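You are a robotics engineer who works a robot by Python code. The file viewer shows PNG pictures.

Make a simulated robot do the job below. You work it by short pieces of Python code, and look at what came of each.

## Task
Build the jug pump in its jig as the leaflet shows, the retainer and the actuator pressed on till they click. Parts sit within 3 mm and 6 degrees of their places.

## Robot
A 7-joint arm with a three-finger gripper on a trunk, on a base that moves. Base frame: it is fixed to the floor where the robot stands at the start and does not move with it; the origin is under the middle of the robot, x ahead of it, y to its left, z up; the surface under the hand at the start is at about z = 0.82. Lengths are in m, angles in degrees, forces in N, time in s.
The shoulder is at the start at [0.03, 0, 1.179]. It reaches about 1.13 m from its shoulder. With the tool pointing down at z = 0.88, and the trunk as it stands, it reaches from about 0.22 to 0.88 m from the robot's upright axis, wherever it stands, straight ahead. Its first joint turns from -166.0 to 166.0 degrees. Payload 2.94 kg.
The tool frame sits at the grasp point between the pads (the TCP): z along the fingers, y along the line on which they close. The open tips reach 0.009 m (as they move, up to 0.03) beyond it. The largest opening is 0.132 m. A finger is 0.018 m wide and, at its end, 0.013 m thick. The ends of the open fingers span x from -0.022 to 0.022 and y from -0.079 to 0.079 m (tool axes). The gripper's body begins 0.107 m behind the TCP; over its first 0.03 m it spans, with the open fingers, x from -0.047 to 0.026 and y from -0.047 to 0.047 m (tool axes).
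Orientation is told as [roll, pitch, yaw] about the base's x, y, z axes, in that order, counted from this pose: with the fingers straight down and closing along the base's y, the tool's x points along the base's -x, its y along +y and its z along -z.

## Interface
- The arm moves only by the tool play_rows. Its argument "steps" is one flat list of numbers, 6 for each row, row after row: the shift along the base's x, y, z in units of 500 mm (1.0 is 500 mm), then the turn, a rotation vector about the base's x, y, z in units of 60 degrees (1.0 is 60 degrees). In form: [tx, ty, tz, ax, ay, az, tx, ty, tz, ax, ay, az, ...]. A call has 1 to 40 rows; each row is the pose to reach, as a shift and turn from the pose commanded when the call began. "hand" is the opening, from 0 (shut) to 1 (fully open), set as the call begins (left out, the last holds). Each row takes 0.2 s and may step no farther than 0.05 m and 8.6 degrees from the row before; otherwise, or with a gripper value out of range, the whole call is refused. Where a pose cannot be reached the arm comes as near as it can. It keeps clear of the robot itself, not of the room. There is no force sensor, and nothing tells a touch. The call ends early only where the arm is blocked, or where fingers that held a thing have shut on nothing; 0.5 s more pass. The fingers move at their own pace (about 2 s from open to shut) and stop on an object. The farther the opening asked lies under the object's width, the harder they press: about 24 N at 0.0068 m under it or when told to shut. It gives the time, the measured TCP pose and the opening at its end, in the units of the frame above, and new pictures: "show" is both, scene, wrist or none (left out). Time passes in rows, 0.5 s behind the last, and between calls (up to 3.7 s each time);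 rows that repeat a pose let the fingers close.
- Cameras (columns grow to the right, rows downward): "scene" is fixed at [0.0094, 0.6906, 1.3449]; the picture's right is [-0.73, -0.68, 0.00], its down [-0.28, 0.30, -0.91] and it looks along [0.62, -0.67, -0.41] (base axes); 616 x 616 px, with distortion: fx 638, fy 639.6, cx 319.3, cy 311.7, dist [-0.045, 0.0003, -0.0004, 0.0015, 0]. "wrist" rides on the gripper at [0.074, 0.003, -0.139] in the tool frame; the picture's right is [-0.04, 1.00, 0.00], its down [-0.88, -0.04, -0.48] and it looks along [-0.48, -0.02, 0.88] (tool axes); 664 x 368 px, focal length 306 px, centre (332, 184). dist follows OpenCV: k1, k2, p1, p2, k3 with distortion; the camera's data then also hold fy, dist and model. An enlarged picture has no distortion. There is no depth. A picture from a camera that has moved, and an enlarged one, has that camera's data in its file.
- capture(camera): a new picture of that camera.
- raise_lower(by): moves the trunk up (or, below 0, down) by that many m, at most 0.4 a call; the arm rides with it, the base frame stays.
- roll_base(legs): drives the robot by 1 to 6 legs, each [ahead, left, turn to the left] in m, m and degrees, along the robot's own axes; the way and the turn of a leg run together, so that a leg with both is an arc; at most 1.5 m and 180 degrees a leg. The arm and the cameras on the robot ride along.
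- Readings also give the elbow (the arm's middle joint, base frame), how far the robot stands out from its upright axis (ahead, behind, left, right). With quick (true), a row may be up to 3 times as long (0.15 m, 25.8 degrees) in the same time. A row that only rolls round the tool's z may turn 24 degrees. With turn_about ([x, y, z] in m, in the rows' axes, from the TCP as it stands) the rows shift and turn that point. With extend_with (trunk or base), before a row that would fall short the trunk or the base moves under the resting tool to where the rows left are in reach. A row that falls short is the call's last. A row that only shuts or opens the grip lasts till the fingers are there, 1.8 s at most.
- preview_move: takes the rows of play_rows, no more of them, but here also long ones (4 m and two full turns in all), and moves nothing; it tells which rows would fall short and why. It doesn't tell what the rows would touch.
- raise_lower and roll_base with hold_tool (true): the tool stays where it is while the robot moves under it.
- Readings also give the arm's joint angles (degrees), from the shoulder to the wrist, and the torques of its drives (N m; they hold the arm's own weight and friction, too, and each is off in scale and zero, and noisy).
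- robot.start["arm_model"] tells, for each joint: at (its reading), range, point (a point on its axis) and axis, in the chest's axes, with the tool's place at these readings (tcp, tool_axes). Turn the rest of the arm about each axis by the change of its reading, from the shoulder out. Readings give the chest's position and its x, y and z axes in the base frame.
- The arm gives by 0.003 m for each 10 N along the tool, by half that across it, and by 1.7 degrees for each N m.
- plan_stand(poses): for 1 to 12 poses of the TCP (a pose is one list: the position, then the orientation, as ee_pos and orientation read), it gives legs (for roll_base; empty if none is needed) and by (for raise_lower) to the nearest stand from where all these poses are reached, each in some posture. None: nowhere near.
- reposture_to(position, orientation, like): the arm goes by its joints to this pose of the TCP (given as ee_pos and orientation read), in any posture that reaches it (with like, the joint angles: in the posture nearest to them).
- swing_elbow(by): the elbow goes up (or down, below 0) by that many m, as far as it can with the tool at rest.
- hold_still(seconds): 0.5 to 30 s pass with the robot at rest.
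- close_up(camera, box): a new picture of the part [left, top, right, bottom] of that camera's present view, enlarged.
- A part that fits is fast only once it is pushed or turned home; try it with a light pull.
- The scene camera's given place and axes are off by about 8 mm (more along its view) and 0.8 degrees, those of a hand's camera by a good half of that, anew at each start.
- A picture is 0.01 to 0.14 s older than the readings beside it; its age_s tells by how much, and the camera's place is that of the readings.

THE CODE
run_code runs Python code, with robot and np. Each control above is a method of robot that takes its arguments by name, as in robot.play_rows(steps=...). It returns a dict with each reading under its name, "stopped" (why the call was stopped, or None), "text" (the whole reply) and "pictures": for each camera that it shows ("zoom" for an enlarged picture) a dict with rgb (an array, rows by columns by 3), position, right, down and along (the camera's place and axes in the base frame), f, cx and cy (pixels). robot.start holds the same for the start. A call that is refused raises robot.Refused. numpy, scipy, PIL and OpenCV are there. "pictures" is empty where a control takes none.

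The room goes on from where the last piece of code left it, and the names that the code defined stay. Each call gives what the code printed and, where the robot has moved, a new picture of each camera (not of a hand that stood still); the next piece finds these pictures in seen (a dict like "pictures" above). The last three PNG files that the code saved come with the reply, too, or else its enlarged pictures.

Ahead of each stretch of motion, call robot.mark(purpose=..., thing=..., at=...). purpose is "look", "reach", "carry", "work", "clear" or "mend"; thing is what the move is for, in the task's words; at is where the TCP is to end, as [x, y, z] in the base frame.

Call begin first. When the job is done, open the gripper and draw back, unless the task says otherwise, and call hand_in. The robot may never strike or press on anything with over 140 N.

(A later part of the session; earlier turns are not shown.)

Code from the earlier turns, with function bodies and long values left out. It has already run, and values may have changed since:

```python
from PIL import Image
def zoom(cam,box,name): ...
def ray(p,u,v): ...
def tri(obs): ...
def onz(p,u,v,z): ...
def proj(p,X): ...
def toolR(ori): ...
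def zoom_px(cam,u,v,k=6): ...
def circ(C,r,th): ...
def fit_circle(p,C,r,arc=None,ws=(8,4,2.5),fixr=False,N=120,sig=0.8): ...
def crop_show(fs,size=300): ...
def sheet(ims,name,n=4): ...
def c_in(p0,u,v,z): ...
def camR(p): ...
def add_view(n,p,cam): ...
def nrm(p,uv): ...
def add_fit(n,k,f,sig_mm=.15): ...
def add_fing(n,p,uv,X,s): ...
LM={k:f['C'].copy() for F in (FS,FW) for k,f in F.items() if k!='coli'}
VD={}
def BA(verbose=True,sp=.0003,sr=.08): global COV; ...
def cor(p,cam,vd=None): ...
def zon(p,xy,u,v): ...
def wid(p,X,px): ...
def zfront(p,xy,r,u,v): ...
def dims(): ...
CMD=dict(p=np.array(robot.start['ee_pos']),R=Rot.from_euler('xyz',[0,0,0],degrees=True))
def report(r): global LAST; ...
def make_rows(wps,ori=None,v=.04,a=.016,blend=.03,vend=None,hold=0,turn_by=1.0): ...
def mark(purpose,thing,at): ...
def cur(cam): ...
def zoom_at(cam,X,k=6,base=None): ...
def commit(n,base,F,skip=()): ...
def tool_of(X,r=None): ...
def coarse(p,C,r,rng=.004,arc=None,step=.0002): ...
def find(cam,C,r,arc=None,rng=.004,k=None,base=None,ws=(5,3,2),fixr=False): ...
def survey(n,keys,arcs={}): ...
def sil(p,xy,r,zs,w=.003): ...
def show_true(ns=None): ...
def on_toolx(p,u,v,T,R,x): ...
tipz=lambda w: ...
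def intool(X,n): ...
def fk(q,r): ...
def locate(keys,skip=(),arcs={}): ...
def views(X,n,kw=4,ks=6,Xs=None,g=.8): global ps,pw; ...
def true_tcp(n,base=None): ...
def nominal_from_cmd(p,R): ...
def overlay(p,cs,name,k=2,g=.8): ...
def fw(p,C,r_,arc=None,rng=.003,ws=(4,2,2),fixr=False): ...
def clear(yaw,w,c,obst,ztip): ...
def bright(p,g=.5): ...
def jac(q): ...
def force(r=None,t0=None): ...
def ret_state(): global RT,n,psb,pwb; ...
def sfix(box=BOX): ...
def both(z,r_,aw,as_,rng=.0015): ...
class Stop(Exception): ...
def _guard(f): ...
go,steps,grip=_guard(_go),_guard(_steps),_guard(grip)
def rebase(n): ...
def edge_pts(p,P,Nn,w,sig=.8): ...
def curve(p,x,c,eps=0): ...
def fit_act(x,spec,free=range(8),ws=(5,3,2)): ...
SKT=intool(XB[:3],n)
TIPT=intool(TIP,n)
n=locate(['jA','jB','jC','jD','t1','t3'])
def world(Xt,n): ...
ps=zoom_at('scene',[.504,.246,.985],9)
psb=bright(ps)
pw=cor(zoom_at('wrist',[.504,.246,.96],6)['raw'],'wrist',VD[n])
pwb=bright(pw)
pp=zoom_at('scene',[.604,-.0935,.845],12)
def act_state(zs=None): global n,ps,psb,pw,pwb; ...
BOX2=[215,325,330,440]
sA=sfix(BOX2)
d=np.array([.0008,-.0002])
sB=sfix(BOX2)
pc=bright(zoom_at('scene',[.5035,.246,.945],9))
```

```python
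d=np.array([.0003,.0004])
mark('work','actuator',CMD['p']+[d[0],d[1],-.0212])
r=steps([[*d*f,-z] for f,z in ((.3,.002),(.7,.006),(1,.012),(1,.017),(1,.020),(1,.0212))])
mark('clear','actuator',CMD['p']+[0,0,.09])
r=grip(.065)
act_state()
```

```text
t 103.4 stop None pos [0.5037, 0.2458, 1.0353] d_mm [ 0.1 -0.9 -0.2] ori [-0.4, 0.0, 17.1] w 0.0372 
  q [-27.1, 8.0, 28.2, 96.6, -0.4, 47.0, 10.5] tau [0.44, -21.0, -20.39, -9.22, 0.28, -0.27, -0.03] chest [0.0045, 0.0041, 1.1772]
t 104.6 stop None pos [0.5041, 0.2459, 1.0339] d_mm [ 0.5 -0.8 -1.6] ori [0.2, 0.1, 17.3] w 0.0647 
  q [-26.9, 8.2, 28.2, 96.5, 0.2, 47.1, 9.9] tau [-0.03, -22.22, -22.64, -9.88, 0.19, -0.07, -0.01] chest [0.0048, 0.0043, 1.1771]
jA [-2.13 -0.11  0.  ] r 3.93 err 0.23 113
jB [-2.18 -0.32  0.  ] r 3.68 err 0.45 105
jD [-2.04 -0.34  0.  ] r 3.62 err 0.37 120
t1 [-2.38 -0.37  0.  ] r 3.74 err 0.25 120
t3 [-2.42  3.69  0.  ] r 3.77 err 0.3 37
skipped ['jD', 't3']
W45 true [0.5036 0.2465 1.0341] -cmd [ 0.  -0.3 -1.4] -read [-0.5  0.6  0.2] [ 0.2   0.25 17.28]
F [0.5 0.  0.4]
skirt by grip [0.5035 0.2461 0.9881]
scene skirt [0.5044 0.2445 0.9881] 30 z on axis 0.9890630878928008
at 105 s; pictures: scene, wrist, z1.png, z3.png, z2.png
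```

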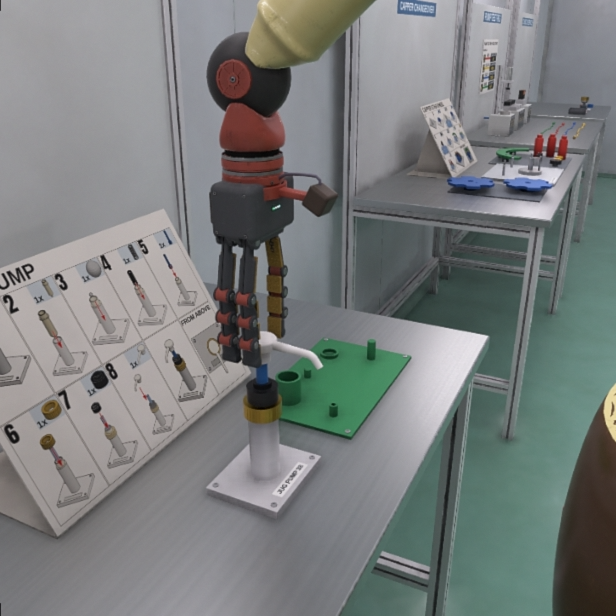

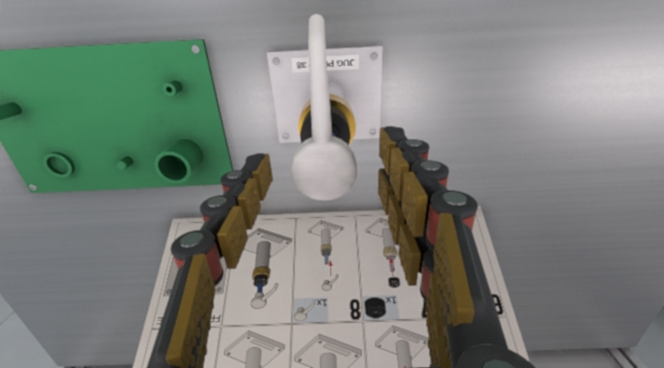

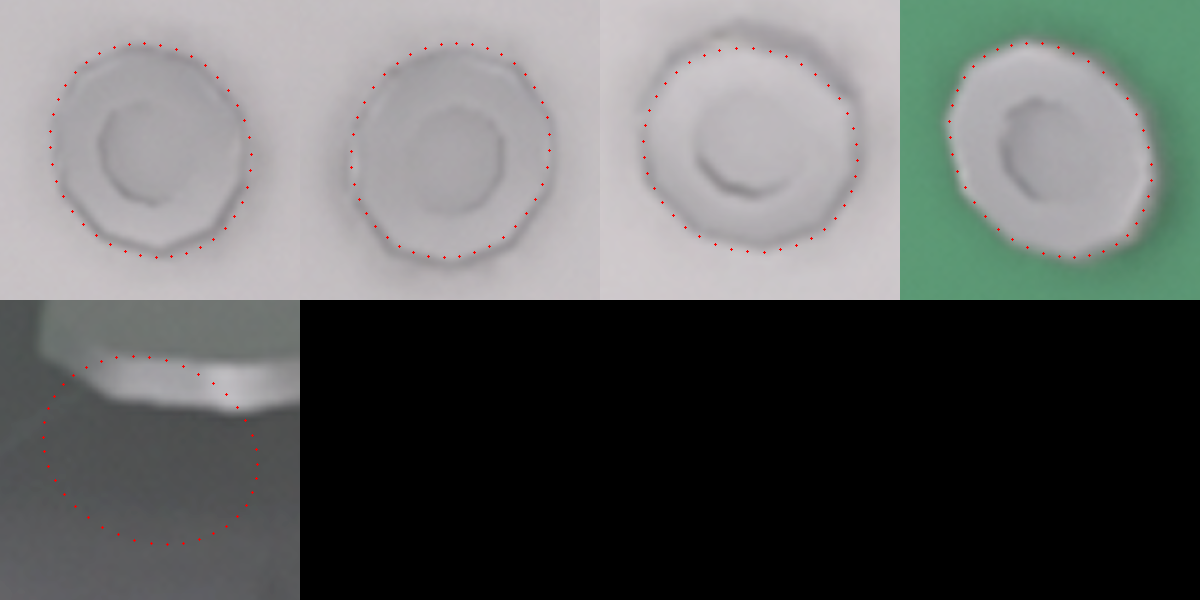

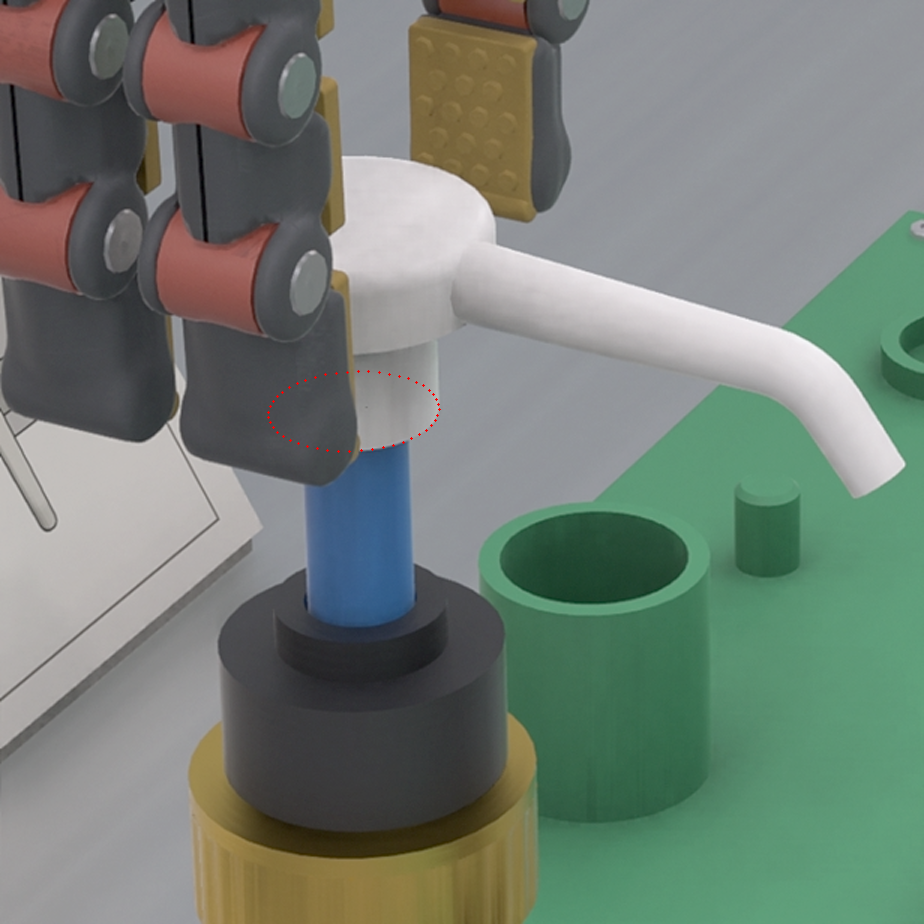

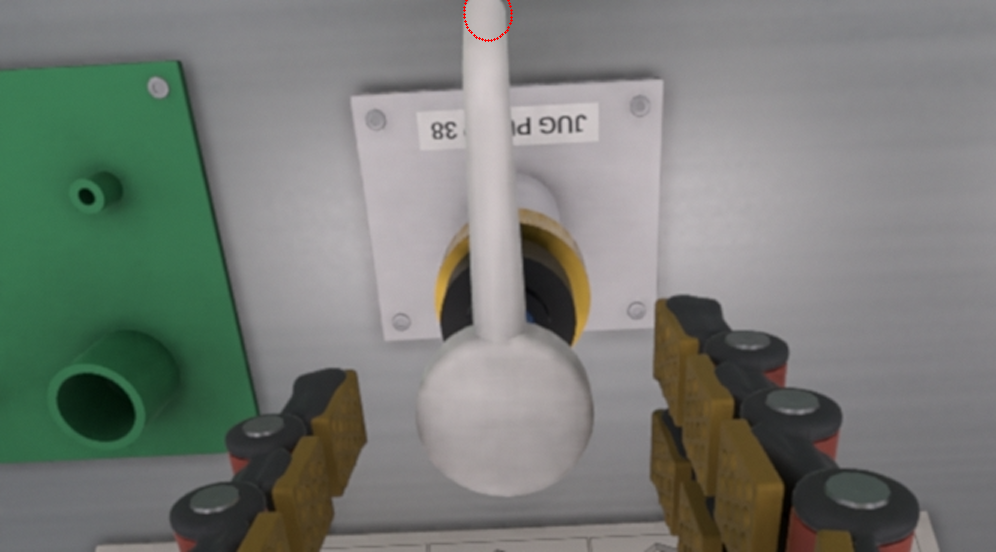

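```python
t=CMD['p']+[0,0,.10]
mark('clear','actuator',t)
r=go([t],None,w=.132,a=.012)
n=locate(['jA','jB','jC','jD','t1','t3'])
ps=zoom_at('scene',[.5035,.246,.975],7);psb=bright(ps);pw=cor(zoom_at('wrist',[.5035,.246,.975],5)['raw'],'wrist',VD[n]);pwb=bright(pw)
S=np.array([.5034,.246,1.003]);print('jig',LM['jig'])
cs=[both(.936,.02325,[(-100,-30),(30,100)],[(-100,100)]),both(.955,.019,[(-90,-35),(35,90)],[(-120,120)]),both(1.0072,.019,[(-75,-25),(25,75)],[(-85,35)])]
XF=fit_act([.5033,.2458,.9888,0,0,.0111,.019,.0184],[(ps,('arc','s',(-85,85))),(ps,('arc','h',(-85,35))),(ps,('side','s',(1,0,.008))),(ps,('side','s',(-1,0,.008))),(pw,('arc','h',(-75,-25))),(pw,('arc','h',(25,75)))],free=[0,1,2])
Tp=np.array([.5033-.0764*.954,.246-.0764*.299,.997])
pt=cor(zoom_at('wrist',Tp,6)['raw'],'wrist',VD[n]);st=zoom_at('scene',[.48,.24,.95],4)
overlay(pt,[(Tp,.004)],'z2.png',1,1);overlay(st,[(Tp,.0005)],'z3.png',1.3,.85)
Image.fromarray(robot.close_up(camera='scene',box=[180,290,430,540])['pictures']['zoom']['rgb']).save('z1.png')
```

```text
t 106.3 stop None pos [0.504, 0.246, 1.1332] d_mm [ 0.4 -0.7 -2.3] ori [-0.1, 0.1, 17.3] w 0.1315 
  q [-27.1, 4.0, 22.7, 94.3, -0.2, 58.8, 10.1] tau [-0.21, -21.94, -22.21, -11.18, 0.25, -0.12, 0.07] chest [0.0046, 0.0043, 1.1771]
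jA [-0.8  -0.55  0.  ] r 3.96 err 0.27 114
jB [-0.62 -0.66  0.  ] r 3.96 err 0.26 119
jC [-1.   -1.02  0.  ] r 4.04 err 0.2 118
jD [-1.18 -0.8   0.  ] r 4.03 err 0.2 118
t1 [-1.09 -0.69  0.  ] r 3.73 err 0.25 120
t3 [-1.09 -0.88  0.  ] r 3.77 err 0.24 120
W46 true [0.504  0.2466 1.1345] -cmd [ 0.4 -0.1 -1. ] -read [0.  0.6 1.3] [-0.02  0.02 17.44]
jig [0.5031 0.2461 0.9301]
0.02325 [0.5028 0.2467 0.9362] [0.04 0.04] 46 66 0.27 0.24
0.019 [0.5031 0.2457 0.9551] [0.02 0.02] 34 69 0.23 0.25
0.019 [0.5028 0.2457 1.0073] [0.16 0.16] 32 40 0.26 0.2
[0.5028 0.2457 0.9889] tilt [0. 0.] [11.1 19.  18.4] err 0.52 [15, 20, 10, 10, 20, 20]
at 106 s; pictures: scene, wrist, z2.png, z3.png, z1.png
```

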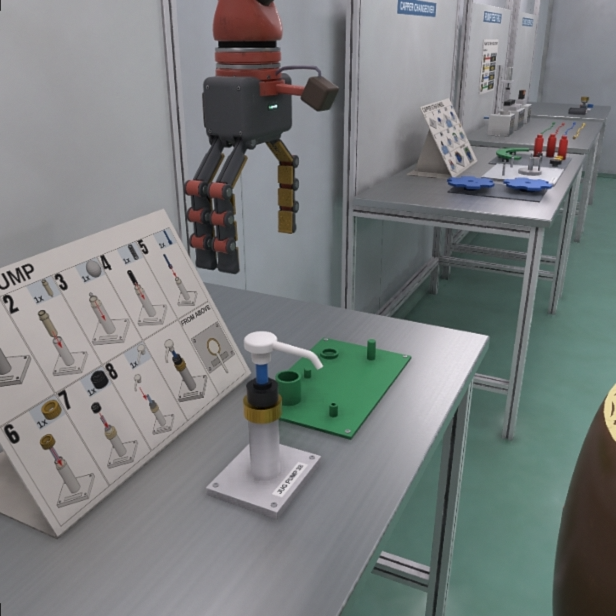

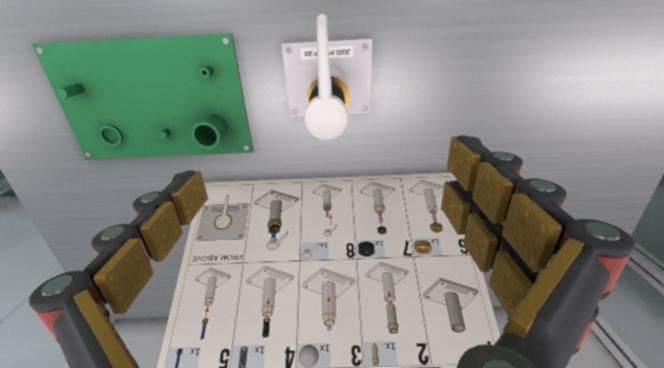

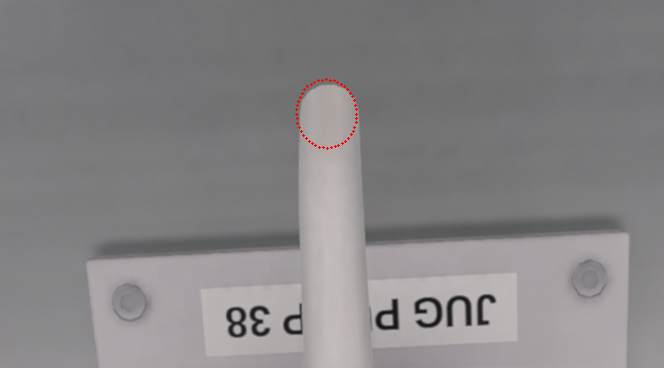

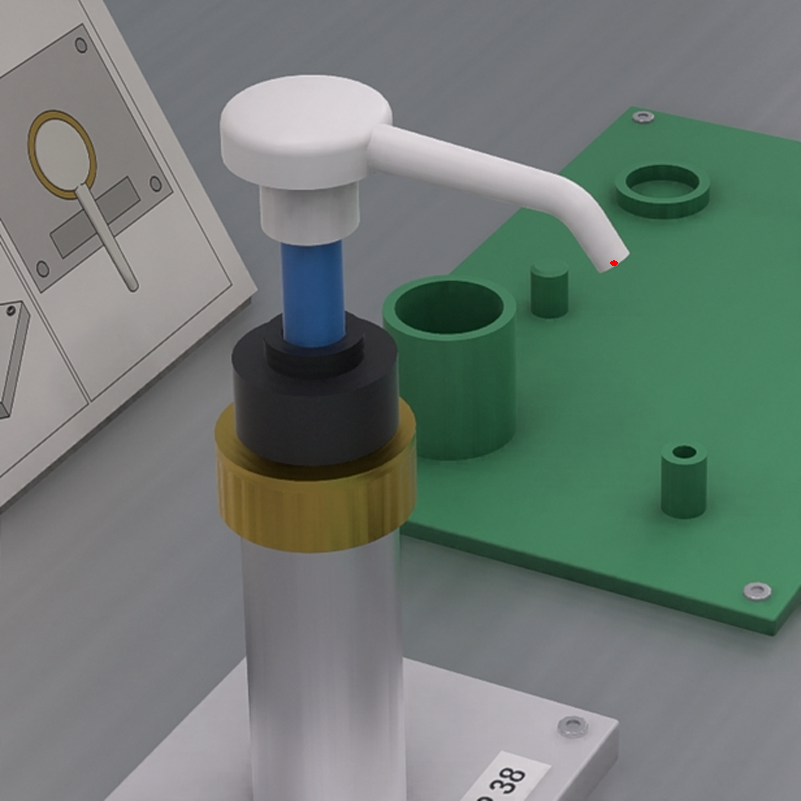

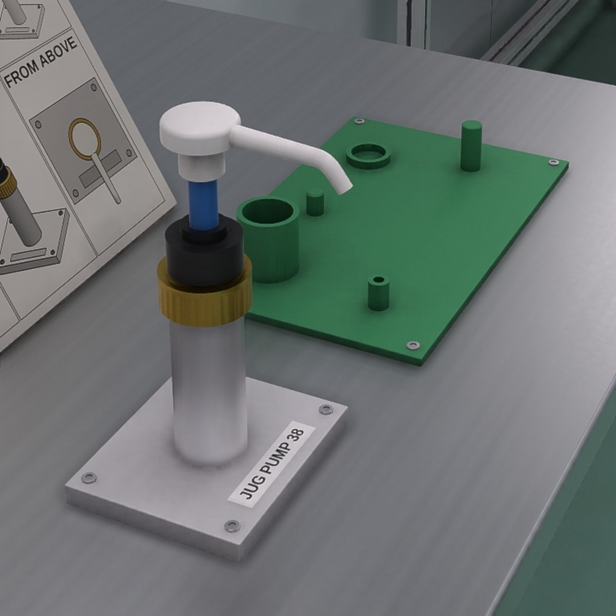

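Request:
hand_in()

```text
Handed in.
```

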